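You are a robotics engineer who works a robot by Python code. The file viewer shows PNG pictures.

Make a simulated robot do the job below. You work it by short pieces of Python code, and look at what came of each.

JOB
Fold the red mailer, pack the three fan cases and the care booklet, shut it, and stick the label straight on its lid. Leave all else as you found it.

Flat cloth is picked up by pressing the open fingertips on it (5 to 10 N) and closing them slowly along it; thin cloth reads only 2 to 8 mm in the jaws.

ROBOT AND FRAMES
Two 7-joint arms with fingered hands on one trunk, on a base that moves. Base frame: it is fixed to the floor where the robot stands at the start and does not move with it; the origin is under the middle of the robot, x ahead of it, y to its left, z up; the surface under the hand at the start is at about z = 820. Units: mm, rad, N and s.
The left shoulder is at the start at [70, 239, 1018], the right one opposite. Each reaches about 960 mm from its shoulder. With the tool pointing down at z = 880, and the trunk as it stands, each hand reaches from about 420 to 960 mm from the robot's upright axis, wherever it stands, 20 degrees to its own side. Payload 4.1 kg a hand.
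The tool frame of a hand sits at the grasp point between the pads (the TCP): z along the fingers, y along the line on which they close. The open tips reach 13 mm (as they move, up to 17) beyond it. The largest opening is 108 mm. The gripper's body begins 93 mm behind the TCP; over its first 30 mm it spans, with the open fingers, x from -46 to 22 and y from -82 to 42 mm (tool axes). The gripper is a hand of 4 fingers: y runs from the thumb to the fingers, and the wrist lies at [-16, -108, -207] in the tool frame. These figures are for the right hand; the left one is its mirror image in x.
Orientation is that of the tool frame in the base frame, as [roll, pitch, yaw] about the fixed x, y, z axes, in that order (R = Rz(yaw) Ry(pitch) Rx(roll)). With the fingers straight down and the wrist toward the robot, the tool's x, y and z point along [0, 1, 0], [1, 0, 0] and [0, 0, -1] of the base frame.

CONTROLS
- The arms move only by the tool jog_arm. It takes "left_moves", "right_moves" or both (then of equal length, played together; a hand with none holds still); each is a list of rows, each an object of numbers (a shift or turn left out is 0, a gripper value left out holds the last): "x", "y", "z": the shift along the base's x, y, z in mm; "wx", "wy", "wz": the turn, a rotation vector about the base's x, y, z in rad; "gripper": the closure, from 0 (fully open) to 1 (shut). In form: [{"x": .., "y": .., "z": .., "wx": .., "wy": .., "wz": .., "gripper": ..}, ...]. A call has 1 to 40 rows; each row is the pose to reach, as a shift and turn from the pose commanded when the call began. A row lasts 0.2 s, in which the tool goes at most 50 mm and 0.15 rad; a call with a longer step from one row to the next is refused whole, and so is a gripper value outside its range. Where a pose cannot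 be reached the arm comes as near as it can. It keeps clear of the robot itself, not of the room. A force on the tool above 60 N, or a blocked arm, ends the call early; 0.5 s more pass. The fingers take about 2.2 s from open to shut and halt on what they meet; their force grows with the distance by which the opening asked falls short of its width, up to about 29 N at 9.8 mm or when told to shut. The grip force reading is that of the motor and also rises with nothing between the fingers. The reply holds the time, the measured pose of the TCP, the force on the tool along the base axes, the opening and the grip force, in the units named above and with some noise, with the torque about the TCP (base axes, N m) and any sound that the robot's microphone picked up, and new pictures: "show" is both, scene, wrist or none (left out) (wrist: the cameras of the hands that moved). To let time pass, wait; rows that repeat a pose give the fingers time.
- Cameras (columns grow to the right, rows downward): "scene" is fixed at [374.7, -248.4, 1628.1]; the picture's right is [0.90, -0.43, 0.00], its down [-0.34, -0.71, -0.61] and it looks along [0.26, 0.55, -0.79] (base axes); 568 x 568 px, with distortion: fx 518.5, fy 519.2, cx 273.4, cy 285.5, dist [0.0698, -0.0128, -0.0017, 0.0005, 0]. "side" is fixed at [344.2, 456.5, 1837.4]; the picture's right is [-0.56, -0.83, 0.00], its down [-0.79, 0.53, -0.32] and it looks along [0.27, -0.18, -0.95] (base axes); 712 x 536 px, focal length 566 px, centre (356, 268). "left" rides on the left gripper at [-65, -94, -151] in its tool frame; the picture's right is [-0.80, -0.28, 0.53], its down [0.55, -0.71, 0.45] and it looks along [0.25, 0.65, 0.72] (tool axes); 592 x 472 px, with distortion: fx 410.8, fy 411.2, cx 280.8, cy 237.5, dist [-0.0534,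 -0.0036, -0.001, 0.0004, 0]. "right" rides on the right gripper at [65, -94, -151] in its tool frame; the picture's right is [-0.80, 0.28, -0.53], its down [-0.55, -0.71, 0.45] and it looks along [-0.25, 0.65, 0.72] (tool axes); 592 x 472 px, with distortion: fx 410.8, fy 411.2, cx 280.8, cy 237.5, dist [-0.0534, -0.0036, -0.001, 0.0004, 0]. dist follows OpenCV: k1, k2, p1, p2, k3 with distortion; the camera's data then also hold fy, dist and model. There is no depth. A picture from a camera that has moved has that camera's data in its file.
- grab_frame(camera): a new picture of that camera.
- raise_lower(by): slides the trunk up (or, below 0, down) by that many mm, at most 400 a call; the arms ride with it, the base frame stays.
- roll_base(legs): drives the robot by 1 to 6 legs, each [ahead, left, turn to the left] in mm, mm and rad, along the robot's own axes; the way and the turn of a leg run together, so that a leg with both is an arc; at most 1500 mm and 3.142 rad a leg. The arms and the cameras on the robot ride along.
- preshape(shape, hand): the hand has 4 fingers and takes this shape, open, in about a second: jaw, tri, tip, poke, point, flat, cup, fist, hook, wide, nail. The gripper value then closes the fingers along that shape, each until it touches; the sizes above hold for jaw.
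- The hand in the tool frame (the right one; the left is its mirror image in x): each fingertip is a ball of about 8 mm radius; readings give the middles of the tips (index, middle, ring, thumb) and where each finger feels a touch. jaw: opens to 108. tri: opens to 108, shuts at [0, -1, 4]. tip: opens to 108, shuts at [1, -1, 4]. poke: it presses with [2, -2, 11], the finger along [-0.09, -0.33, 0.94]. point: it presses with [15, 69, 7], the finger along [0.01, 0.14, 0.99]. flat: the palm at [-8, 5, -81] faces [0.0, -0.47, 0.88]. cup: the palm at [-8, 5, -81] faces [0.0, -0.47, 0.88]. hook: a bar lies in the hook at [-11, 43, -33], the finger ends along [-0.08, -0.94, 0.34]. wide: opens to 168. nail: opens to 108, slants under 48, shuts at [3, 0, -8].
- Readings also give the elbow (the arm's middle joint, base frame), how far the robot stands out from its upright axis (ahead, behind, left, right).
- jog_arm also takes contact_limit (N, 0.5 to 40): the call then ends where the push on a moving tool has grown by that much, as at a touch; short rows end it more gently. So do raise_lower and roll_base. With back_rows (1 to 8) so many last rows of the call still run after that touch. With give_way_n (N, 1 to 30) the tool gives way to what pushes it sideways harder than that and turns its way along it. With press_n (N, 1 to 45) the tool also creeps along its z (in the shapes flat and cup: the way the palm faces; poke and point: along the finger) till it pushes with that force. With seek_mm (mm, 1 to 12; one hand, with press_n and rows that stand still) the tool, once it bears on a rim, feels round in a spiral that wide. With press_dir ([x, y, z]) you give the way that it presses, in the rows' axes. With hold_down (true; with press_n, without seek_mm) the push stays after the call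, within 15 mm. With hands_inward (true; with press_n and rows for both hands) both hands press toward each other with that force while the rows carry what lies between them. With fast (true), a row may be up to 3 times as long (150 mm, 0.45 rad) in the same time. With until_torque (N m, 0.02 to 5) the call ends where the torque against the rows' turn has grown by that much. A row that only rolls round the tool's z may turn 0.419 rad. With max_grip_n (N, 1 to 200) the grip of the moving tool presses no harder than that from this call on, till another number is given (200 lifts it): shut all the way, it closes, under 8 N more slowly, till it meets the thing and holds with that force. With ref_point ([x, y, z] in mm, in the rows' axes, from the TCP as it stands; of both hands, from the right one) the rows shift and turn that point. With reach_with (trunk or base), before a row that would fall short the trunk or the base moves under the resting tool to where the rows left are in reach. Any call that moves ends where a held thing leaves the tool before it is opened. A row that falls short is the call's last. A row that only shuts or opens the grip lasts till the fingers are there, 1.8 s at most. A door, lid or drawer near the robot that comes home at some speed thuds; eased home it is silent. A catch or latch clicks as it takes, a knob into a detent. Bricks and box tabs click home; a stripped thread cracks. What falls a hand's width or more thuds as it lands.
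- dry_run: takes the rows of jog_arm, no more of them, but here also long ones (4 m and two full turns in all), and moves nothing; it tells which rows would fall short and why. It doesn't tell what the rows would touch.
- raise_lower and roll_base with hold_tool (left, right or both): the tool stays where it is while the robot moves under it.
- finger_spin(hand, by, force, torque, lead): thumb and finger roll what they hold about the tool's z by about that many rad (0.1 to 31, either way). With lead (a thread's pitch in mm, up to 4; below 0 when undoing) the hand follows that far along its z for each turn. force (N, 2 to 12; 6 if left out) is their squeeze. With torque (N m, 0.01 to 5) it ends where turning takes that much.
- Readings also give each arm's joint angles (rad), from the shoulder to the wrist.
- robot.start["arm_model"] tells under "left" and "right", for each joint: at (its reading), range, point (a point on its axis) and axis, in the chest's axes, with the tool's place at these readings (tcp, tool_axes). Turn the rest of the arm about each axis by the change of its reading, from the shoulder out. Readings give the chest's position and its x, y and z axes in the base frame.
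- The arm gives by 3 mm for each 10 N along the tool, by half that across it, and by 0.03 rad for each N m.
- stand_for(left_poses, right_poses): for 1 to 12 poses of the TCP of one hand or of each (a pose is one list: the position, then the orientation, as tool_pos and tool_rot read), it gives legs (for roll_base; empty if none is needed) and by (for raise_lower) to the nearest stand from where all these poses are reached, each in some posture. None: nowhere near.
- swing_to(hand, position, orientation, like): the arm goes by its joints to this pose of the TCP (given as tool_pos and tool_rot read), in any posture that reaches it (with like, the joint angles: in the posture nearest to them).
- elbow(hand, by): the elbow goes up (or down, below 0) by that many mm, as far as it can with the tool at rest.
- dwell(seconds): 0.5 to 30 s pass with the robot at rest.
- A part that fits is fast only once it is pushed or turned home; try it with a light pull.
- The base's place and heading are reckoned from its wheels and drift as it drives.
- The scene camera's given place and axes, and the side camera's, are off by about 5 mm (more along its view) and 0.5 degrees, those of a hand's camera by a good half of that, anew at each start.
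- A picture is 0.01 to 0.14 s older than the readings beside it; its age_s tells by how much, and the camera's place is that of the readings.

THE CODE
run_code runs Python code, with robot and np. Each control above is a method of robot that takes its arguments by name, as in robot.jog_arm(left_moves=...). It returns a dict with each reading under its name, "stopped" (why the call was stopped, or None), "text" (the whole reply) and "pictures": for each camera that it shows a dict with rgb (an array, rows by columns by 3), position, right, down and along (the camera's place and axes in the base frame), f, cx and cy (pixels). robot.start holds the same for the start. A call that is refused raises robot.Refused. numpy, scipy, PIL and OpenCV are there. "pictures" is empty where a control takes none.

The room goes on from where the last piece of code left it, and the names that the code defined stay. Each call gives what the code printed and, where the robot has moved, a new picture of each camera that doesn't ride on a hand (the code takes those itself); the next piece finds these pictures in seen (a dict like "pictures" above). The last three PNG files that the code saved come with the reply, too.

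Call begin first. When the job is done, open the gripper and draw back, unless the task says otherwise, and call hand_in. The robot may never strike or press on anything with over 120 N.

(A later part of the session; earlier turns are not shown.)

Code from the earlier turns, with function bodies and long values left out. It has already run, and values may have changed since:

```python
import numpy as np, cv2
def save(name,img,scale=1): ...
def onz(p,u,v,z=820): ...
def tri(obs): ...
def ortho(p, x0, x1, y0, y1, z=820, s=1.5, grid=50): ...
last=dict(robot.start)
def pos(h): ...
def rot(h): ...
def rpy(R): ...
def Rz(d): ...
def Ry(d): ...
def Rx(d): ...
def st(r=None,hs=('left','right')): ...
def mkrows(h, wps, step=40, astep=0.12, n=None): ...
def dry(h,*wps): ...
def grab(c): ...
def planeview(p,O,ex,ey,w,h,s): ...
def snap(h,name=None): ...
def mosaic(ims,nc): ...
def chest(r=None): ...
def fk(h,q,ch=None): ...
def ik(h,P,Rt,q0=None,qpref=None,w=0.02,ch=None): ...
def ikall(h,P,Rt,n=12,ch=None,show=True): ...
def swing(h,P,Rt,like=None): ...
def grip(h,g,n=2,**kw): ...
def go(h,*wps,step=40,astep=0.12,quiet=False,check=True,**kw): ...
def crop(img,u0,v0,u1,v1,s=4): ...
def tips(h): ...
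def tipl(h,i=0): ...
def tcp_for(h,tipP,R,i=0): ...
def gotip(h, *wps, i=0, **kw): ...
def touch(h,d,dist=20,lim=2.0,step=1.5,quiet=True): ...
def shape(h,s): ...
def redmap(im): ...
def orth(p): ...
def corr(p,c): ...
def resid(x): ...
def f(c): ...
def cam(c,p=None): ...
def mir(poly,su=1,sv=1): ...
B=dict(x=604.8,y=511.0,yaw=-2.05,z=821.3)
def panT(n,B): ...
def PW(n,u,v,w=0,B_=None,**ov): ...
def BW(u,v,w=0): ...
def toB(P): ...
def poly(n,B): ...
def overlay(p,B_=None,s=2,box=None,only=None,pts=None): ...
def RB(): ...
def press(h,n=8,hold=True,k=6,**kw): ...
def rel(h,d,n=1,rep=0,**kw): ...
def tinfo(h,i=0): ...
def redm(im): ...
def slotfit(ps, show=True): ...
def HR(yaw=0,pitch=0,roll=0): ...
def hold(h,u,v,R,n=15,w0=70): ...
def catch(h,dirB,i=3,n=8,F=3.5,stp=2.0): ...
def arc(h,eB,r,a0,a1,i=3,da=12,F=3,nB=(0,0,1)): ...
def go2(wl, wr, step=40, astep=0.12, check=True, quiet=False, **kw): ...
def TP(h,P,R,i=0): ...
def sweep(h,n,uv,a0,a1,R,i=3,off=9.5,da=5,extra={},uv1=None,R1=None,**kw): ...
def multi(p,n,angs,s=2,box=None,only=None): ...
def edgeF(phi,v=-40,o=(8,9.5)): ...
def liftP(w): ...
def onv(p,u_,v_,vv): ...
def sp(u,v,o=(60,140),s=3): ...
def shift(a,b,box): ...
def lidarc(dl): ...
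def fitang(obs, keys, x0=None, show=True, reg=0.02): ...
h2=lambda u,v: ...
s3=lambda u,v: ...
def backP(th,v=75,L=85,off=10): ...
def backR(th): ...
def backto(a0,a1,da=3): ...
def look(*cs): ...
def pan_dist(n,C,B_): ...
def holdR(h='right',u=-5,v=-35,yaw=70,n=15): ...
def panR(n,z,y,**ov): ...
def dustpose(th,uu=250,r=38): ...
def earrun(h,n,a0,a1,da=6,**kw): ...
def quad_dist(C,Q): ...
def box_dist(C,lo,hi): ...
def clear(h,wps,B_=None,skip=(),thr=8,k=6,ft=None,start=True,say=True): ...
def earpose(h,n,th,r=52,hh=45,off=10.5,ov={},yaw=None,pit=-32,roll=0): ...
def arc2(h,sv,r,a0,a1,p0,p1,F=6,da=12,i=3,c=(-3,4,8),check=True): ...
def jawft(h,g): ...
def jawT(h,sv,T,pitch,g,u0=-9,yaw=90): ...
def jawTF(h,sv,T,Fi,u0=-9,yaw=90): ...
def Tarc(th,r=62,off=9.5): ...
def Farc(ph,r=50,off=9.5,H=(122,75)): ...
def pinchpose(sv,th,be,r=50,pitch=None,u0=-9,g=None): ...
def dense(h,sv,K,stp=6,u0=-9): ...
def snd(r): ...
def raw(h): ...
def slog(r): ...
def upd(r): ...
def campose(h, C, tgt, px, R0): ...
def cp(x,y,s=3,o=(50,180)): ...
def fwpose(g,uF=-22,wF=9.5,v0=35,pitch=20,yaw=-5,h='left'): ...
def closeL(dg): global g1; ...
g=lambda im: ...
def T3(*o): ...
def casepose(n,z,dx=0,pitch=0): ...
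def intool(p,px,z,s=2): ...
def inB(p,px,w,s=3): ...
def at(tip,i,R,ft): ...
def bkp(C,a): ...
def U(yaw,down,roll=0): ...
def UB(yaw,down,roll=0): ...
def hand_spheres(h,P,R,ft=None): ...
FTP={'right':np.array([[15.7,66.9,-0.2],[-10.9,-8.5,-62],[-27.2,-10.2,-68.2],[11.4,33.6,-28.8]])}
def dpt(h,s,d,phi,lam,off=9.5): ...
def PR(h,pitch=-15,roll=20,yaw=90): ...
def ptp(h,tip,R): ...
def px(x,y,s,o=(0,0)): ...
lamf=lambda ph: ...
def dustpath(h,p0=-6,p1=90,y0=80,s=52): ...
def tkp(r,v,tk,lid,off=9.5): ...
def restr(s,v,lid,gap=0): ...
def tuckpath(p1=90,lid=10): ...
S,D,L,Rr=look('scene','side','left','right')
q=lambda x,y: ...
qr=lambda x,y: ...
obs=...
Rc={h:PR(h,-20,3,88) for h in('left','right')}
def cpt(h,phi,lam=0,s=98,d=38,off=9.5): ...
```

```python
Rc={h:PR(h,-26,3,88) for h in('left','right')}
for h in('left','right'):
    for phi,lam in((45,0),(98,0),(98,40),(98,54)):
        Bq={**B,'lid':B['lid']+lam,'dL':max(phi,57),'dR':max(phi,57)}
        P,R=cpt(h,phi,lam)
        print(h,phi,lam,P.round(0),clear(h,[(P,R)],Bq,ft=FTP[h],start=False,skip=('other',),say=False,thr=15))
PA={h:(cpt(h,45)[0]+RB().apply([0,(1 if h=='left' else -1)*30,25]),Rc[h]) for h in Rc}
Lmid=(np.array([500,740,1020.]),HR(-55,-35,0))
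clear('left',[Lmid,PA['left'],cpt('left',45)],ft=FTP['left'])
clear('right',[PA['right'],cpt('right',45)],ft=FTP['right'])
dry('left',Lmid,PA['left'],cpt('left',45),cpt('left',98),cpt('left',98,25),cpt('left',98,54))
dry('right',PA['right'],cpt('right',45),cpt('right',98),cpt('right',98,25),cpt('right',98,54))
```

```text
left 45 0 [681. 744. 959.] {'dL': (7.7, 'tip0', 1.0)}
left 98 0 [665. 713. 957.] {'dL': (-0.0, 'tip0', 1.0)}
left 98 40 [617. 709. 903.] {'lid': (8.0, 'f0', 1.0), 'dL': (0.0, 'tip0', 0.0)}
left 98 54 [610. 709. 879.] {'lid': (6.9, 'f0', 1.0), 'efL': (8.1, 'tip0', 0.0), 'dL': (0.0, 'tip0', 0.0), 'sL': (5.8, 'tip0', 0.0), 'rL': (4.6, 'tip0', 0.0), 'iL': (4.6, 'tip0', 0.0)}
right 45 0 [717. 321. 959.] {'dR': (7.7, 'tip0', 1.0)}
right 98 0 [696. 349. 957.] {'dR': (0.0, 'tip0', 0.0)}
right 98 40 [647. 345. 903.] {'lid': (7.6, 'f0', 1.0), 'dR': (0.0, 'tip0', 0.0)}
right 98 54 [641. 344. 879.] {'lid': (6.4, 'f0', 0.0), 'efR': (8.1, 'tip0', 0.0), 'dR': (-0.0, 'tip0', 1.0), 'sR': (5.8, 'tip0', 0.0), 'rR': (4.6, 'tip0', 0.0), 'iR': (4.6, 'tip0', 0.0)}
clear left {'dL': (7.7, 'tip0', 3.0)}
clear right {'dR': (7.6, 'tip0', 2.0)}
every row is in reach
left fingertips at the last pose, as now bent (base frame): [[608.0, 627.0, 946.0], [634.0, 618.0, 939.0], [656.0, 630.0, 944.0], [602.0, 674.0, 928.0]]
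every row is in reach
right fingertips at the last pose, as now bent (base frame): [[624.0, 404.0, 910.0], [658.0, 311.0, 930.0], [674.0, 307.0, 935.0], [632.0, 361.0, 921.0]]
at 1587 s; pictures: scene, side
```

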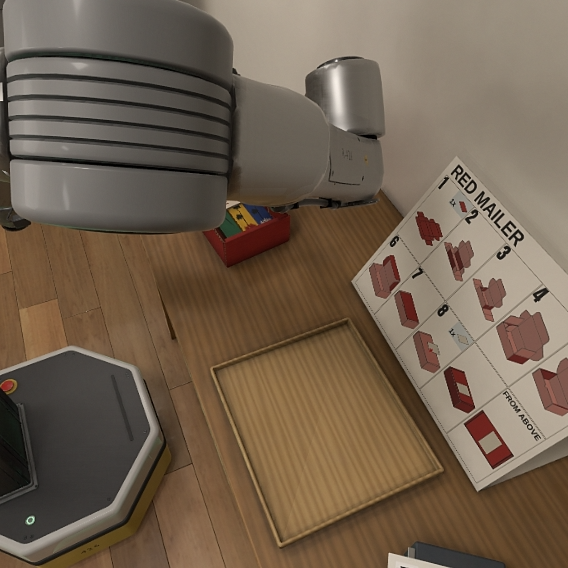

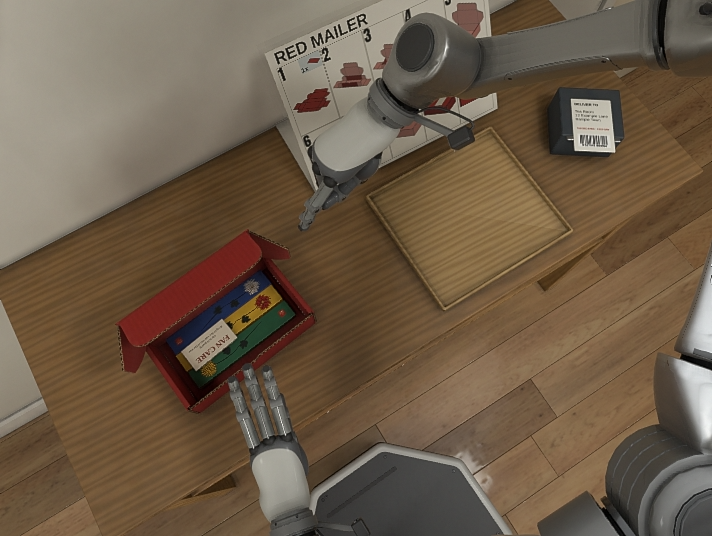

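```python
r=go('left',Lmid,step=35)
shape('left','point')
r=go('left',PA['left'],step=35)
r=go('right',PA['right'],step=30)
r=go2([cpt('left',45)],[cpt('right',45)],step=12)
print(last['left_fingertips'],last['right_fingertips'],FTP)
S,D,L,Rr=look('scene','side','left','right')
save('a.png',overlay(D,s=4,box=(80,200,340,430),pts=np.array([tips('left')[0],tips('right')[0]])),1)
save('c.png',np.hstack([overlay(L,s=1.5),overlay(Rr,s=1.5)]),1)
```

```text
t 1589.2 stopped: None sound: []
  left [ 500.6  740.3 1017.4] [145.3  -0.1  39.7] F [0.5, 0.3, 0.3] gap 0.0 gf 0.0
t 1592.7 stopped: None sound: []
  left [677.9 774.7 986.3] [153.7   2.9   5.6] F [-1.0, 0.6, -0.1] gap 103.5 gf 0.1
t 1595.1 stopped: None sound: []
  right [721.6 289.5 983.9] [ 153.7   -2.7 -175.8] F [0.4, 0.0, 0.4] gap 0.0 gf 0.1
t 1596.5 stopped: None sound: []
  left [683.  743.6 956.8] [153.8   2.8   5.7] F [-0.7, 0.1, -0.9] gap 103.5 gf 0.0
  right [715.7 320.4 958.7] [ 154.3   -3.  -176.3] F [0.0, -0.1, -0.2] gap 0.0 gf 0.0
[[-15.0, 67.5, -0.1], [10.9, -8.2, -60.9], [26.6, -10.7, -68.5], [-10.7, 33.2, -28.8]] [[14.7, 67.5, 0.3], [-10.4, -7.3, -60.7], [-27.1, -11.0, -67.6], [11.0, 33.7, -29.2]] {'right': array([[ 14.9,  68.1,  -0.3],
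       [ -9.9,  -7.9, -58.4],
       [-27.1, -11. , -67.6],
       [ 11. ,  33.7, -29.2]]), 'left': array([[-14.9,  68.5,  -0.1],
       [ 10.7,  -6.9, -60.7],
       [ 26.8, -10. , -67.6],
       [-11.1,  34.4, -28.4]])}
at 1597 s; pictures: scene, side, a.png, c.png
```

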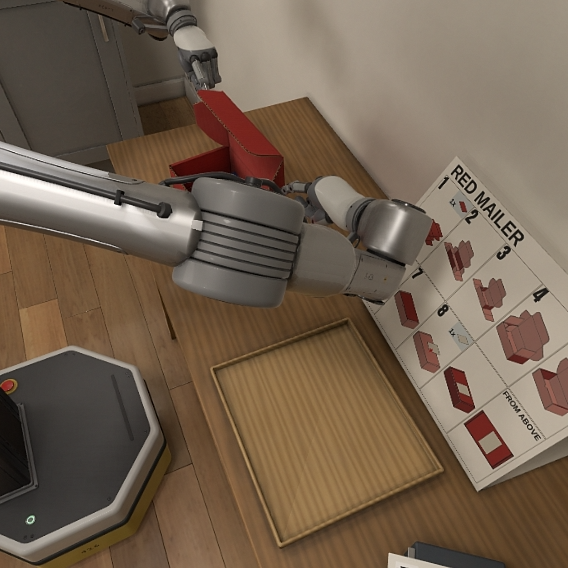

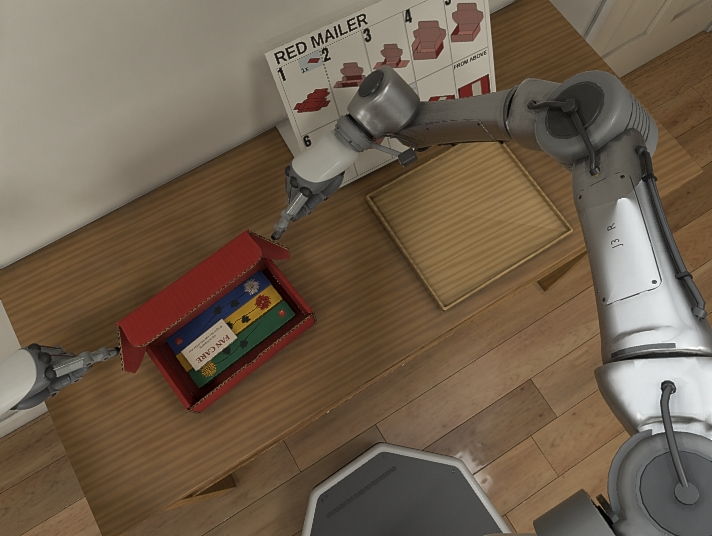

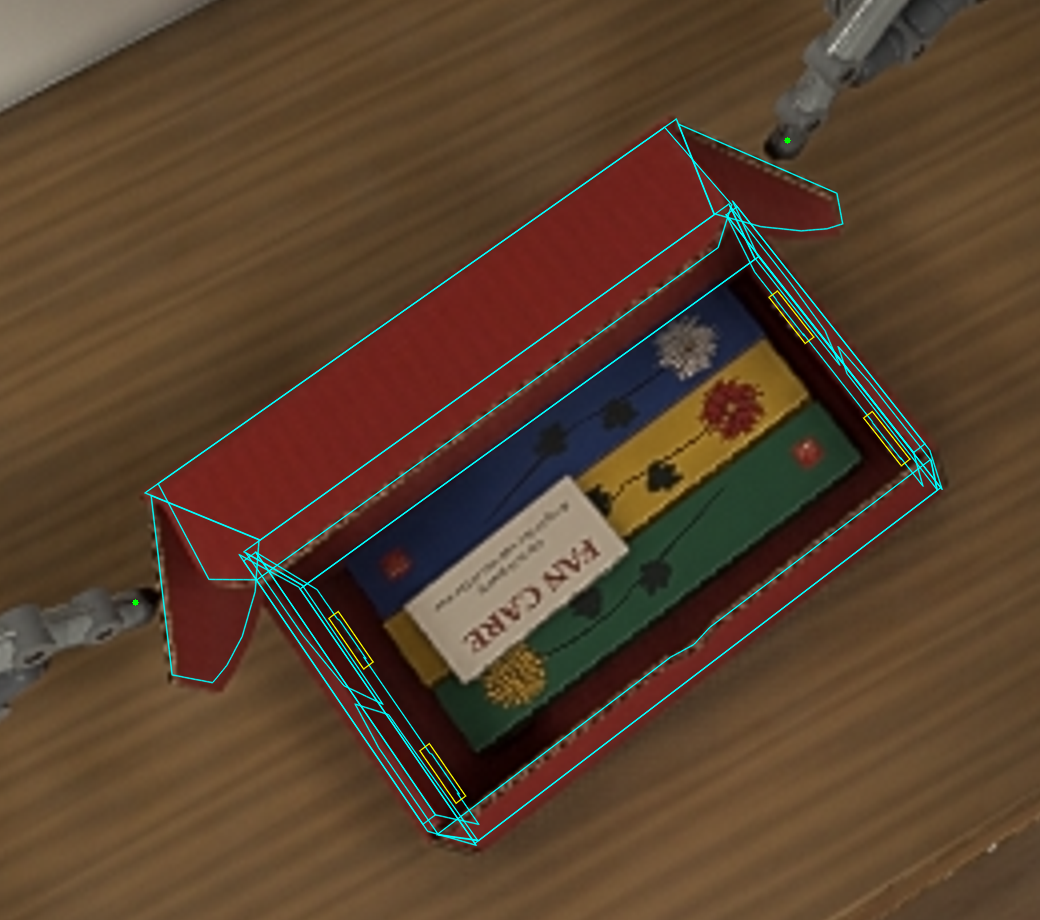

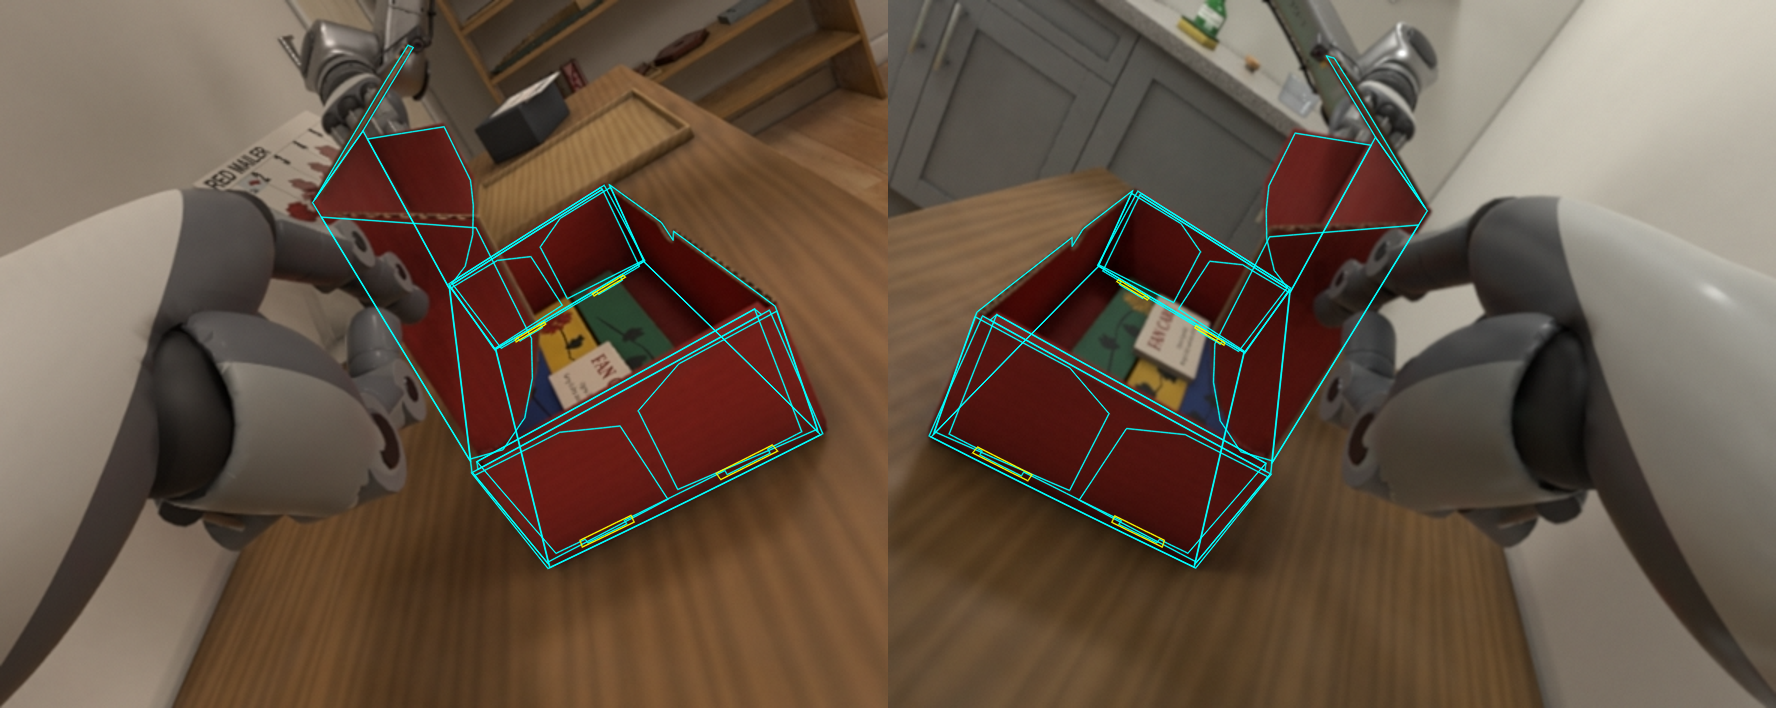

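```python
phs=[53,60,67,74,81,88,93,97]
r=go2([cpt('left',p) for p in phs],[cpt('right',p) for p in phs],step=3,contact_limit=10)
print(last['left_touch'],last['right_touch'])
B['dL']=B['dR']=95
S,D,L,Rr=look('scene','side','left','right');st()
print([toB(tips(h)[0]).round(1) for h in('left','right')])
save('a.png',overlay(D,s=4,box=(80,200,340,430),pts=np.array([tips('left')[0],tips('right')[0]]),only=('lid','dL','dR','front')),1)
save('c.png',np.hstack([overlay(L,s=1.5,only=('lid','dL','dR','front','sL','tuck')),overlay(Rr,s=1.5,only=('lid','dL','dR','front','sR','tuck'))]),1)
```

```text
t 1600.8 stopped: None sound: []
  left [665.1 715.  955.8] [154.    2.2   5.7] F [-0.5, 2.4, 0.3] gap 103.5 gf 0.0
  right [697.2 347.  957.3] [ 153.7   -2.9 -175.6] F [0.1, -2.0, -0.2] gap 103.9 gf 0.1
[[-11.9, 73.4, 6.2], None, None, None] [[10.9, 73.3, 6.1], None, None, None]
t 1601.5 stopped: None sound: []
  left [664.8 715.2 955.5] [154.    2.2   5.7] F [0.1, 2.5, -0.7] gap 0.2 gf 0.0
  right [697.3 347.1 957.2] [ 153.8   -2.8 -175.7] F [0.2, -3.2, -0.7] gap 103.9 gf 0.0
[array([ 22.7, 124.6, 163.5]), array([  24.9, -124.7,  166.1])]
at 1602 s; pictures: scene, side, a.png, c.png
```

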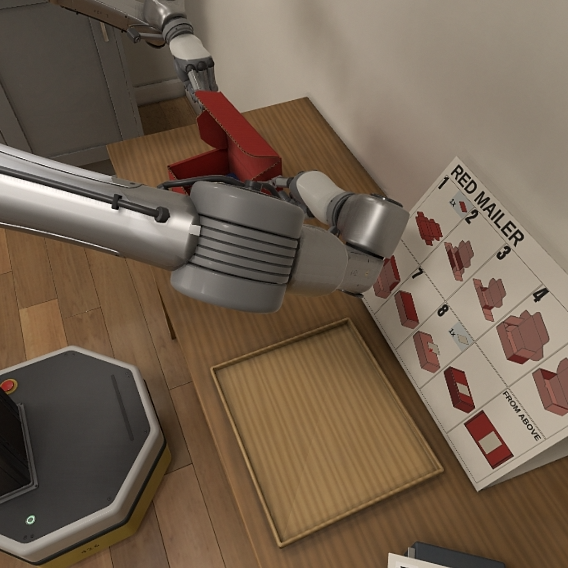

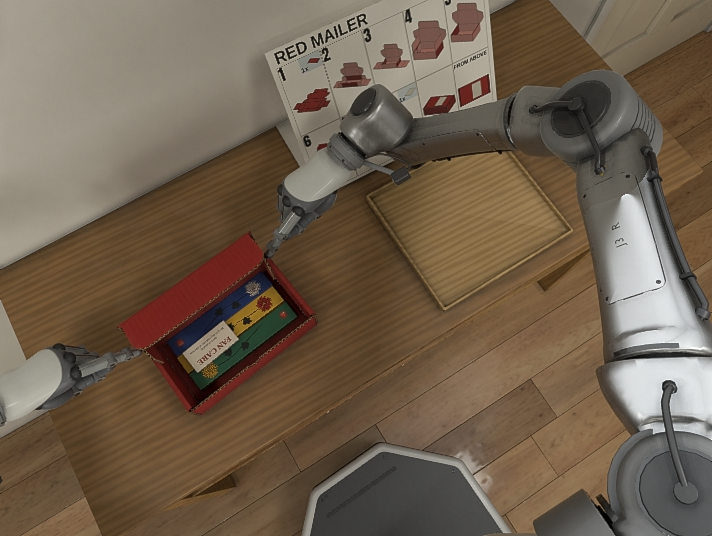

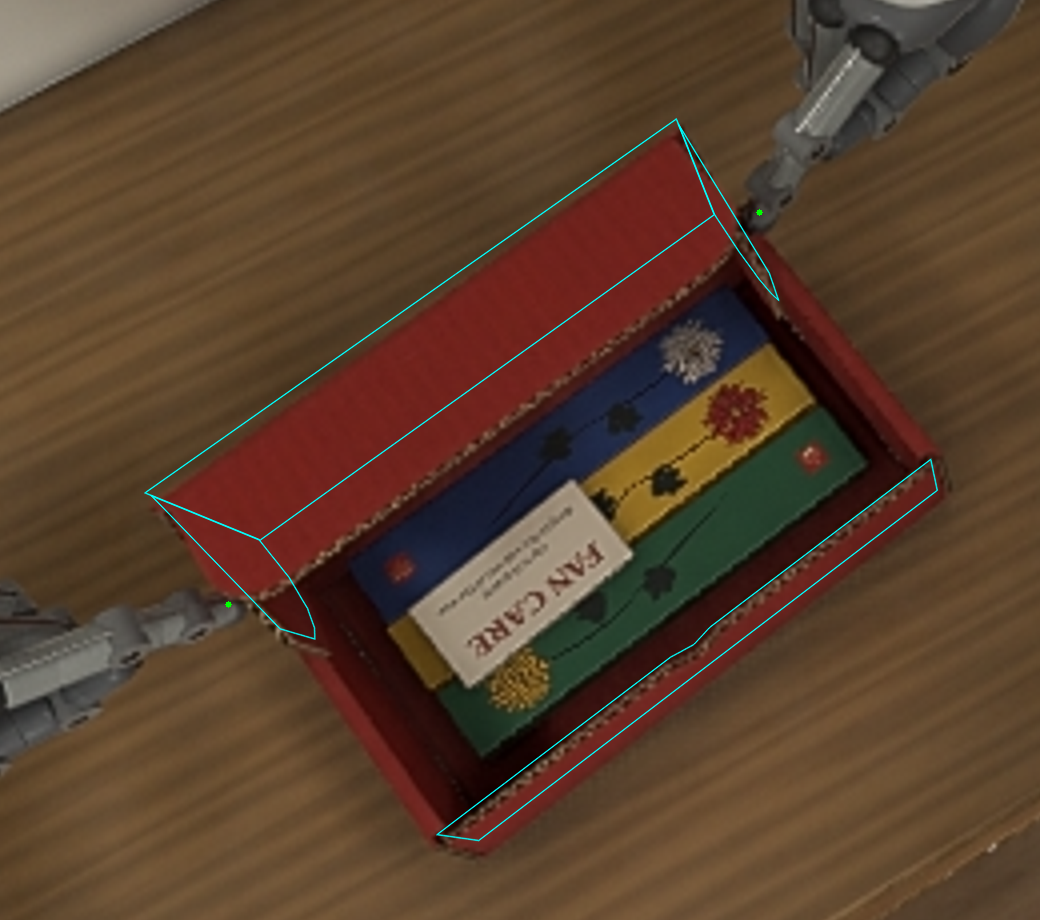

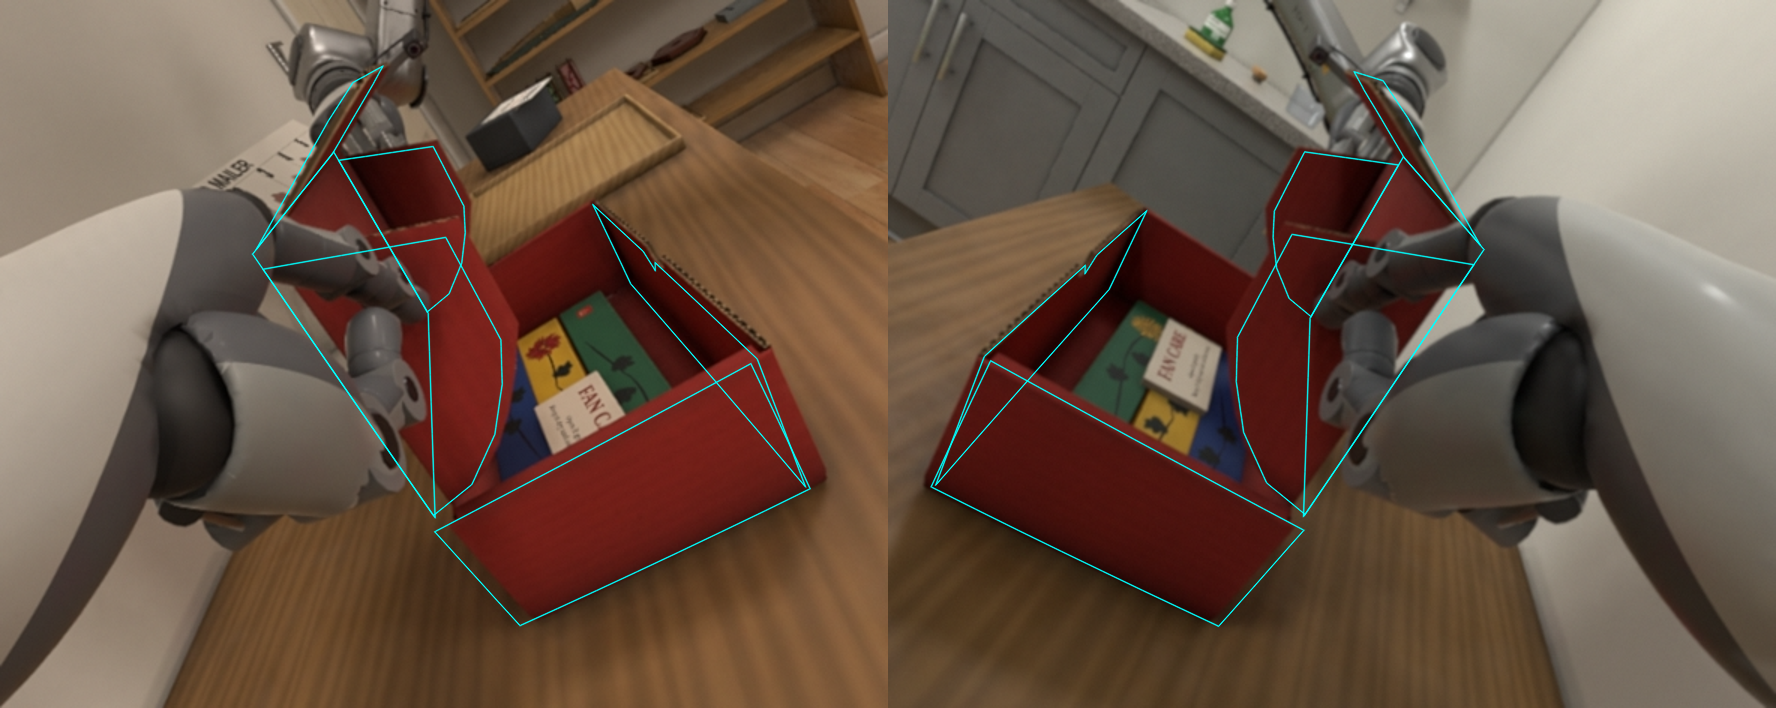

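```python
obs=[(L,'floor',-72.5,127.5,q(826,478)),(L,'floor',72.5,127.5,q(533,618)),(L,'sL',72.5,201.5,q(453,520)),(L,'sL',-72.5,201.5,q(765,350)),(L,'front',-144.5,-125.5,q(597,203)),
(L,'dL',255,181,q(458,216)),(L,'dL',208,181,q(517,322)),(L,'dR',255,-181,q(437,141)),(L,'dR',208,-181,q(469,200)),
(Rr,'floor',-72.5,-127.5,qr(924,481)),(Rr,'floor',72.5,-127.5,qr(1210,620)),(Rr,'sR',72.5,-201.5,qr(1293,523)),(Rr,'sR',-72.5,-201.5,qr(985,356)),(Rr,'front',-144.5,125.5,qr(1141,207)),
(Rr,'dR',255,-181,qr(1285,222)),(Rr,'dR',208,-181,qr(1227,330)),(Rr,'dL',255,181,qr(1300,146)),(Rr,'dL',208,181,qr(1267,208))]
fitang(obs,['x','y','yaw','lid','dL','dR'])
save('a.png',overlay(D,s=4,box=(80,200,340,430),pts=np.array([tips('left')[0],tips('right')[0]]),only=('lid','dL','dR','front','rL','rR')),1)
save('c.png',np.hstack([overlay(L,s=1.5,only=('lid','dL','dR','front','sL','tuck')),overlay(Rr,s=1.5,only=('lid','dL','dR','front','sR','tuck'))]),1)
def inpan(n,P):
    Rm,t=panT(n,B);return (np.array(P)-t)@Rm
print(inpan('dL',tips('left')[0]),inpan('dR',tips('right')[0]))
```

```text
{'x': 637.77, 'y': 526.99, 'yaw': 5.55, 'lid': 6.54, 'dL': 100.99, 'dR': 95.16} [0.1 0.3 1.1 1.1 1.9 2.8 2.6 0.4 0.4 1.9 0.5 3.4 3.7 0.4 0.1 0.6 0.5 1.  3.5 1.4 0.1 0.5 0.9 0.6 5.2 0.4 3.1 1.6 1.2 2.9 0.8 0.1 1.9 0.5 0.6 0.7]
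[238.67795918 148.44660223 -13.13404648] [ 241.3859867  -150.50351233  -10.35272042]
at 1602 s; pictures: a.png, c.png
```

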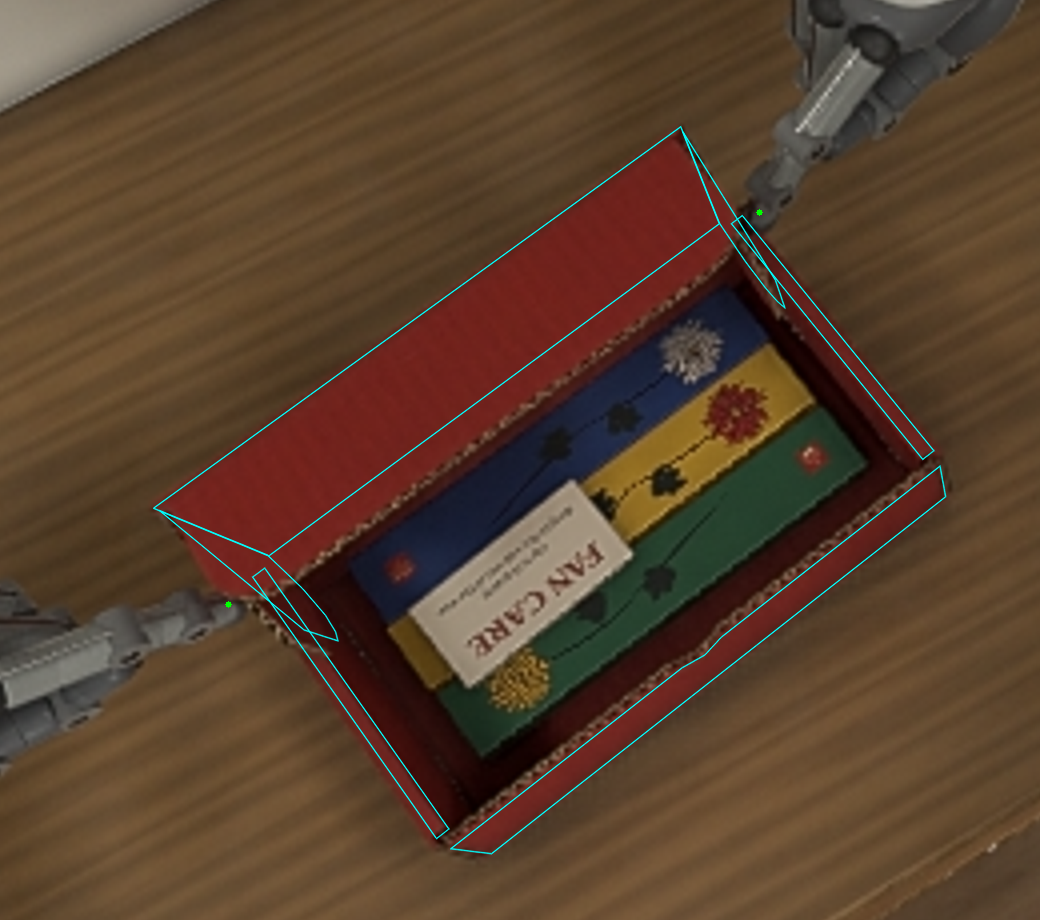

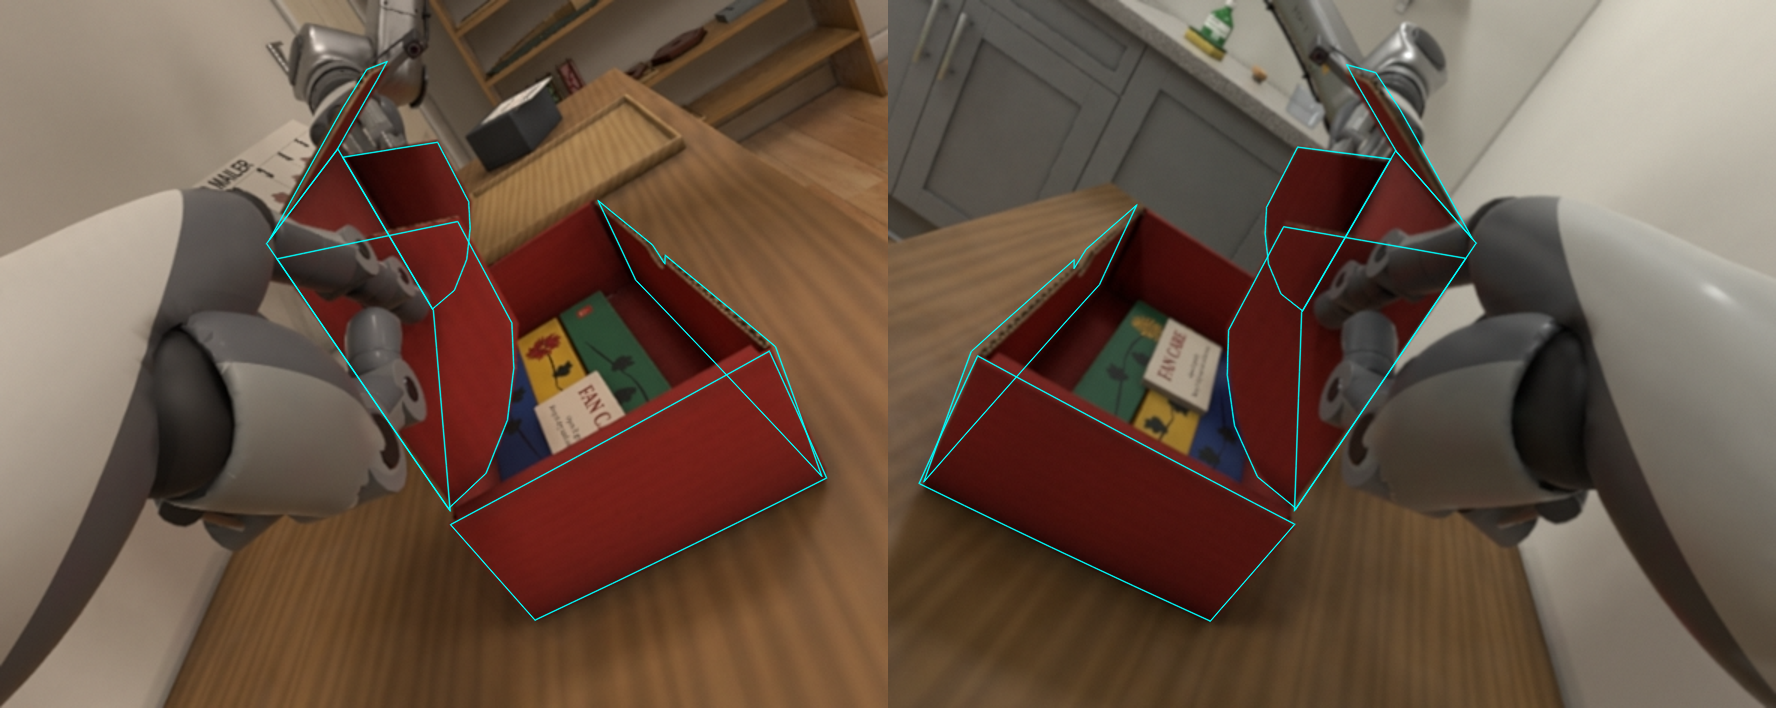

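```python
def arc(h,lam,dr=0,dv=0):
    t=toB(tips(h)[0]);H=toB(PW('lid',144.5,0,0))
    d=t-H;rr=np.hypot(d[0],d[2]);a=np.arctan2(d[2],d[0])+np.radians(lam)
    t2=np.array([H[0]+(rr+dr)*np.cos(a),t[1]+dv,H[2]+(rr+dr)*np.sin(a)])
    return (pos(h)+RB().apply(t2-t),rot(h))
lams=[4,8,12,16,20,25]
WL=[arc('left',l,-l/25*1.0,0.5*l/25) for l in lams];WR=[arc('right',l,-l/25*1.0) for l in lams]
print([(w[0]-pos('left')).round(1) for w in WL])
r=go2(WL,WR,step=4,contact_limit=8)
print(last['left_touch'],last['right_touch'])
B['lid']+=24
S,D,L,Rr=look('scene','side','left','right');st()
save('a.png',overlay(D,s=4,box=(80,200,340,430),pts=np.array([tips('left')[0],tips('right')[0]]),only=('lid','dL','dR','front','rL','rR')),1)
save('c.png',np.hstack([overlay(L,s=1.5,only=('lid','dL','dR','front','sL','tuck')),overlay(Rr,s=1.5,only=('lid','dL','dR','front','sR','tuck'))]),1)
```

```text
[array([-6.1, -0.5, -3.3]), array([-12.,  -1.,  -7.]), array([-17.6,  -1.5, -11.1]), array([-22.8,  -1.9, -15.5]), array([-27.8,  -2.3, -20.3]), array([-33.5,  -2.7, -26.8])]
t 1604.9 stopped: None sound: []
  left [630.  711.1 929.8] [154.    2.2   5.7] F [0.2, 0.5, 0.2] gap 103.7 gf 0.0
  right [661.6 344.4 929.1] [ 153.7   -2.8 -175.8] F [0.3, 0.1, -0.3] gap 0.2 gf 0.0
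[[-11.2, 74.5, 6.0], None, None, None] [[10.9, 74.0, 6.9], None, None, None]
t 1605.5 stopped: None sound: []
  left [630.1 711.2 929.8] [154.    2.2   5.7] F [0.8, 0.4, 0.2] gap 0.2 gf 0.1
  right [661.9 344.6 929.7] [ 153.7   -2.8 -175.7] F [-0.3, -0.9, -0.7] gap 103.5 gf 0.0
at 1605 s; pictures: scene, side, a.png, c.png
```

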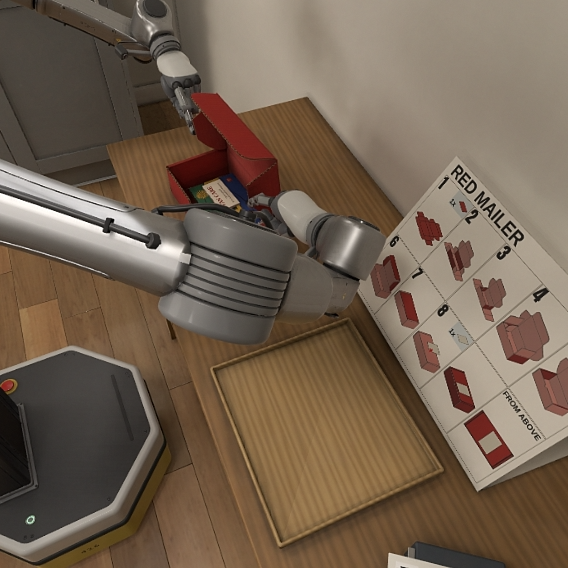

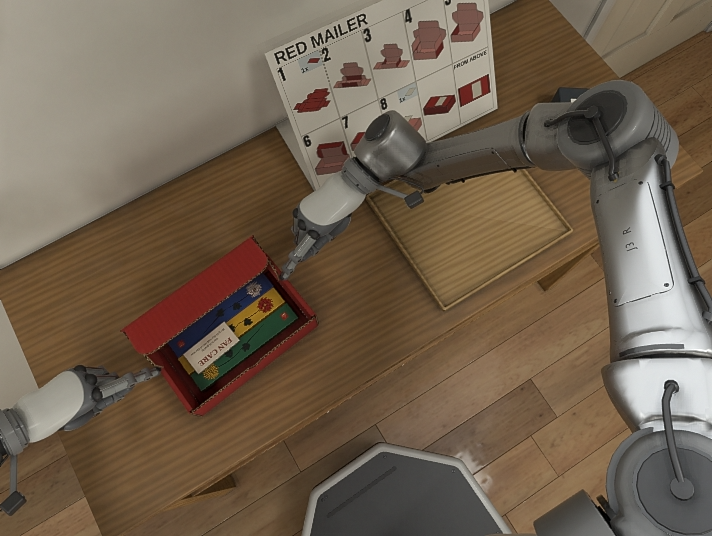

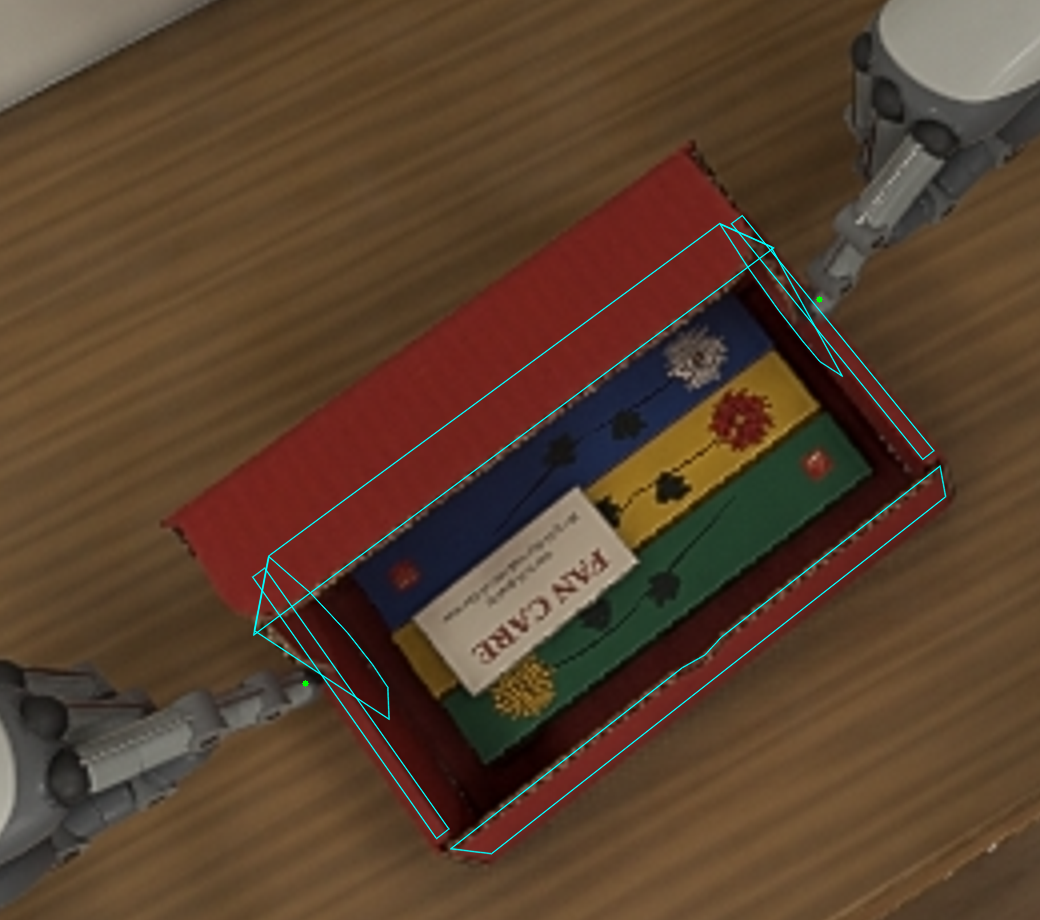

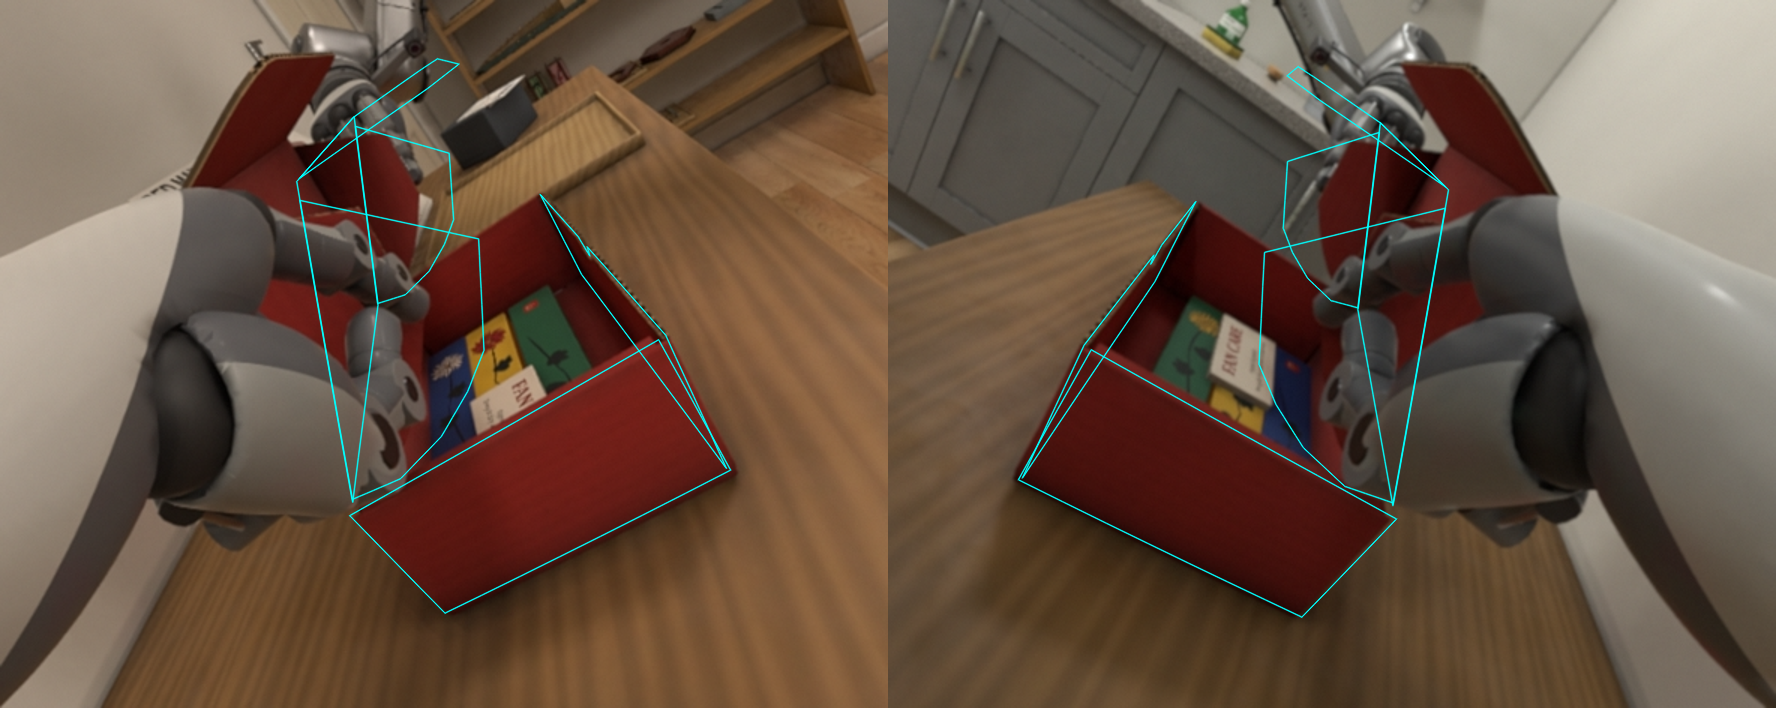

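```python
B['lid']-=21
save('a.png',g(crop(D['rgb'],110,225,330,425,5)),1)
save('b.png',g(crop(S['rgb'],150,80,300,230,6)),1)
save('c.png',np.hstack([g(crop(L['rgb'],100,20,400,380,3)),g(crop(Rr['rgb'],180,20,480,380,3))]),1)
print([ (h,last[h+'_wrist_force'],last.get(h+'_wrist_torque')) for h in('left','right')],[toB(tips(h)[0]).round(1) for h in('left','right')])
```

```text
[('left', [0.8, 0.4, 0.2], None), ('right', [-0.3, -0.9, -0.7], None)] [array([ -4.7, 122.7, 139.1]), array([  -5.8, -124. ,  138.8])]
at 1605 s; pictures: a.png, b.png, c.png
```

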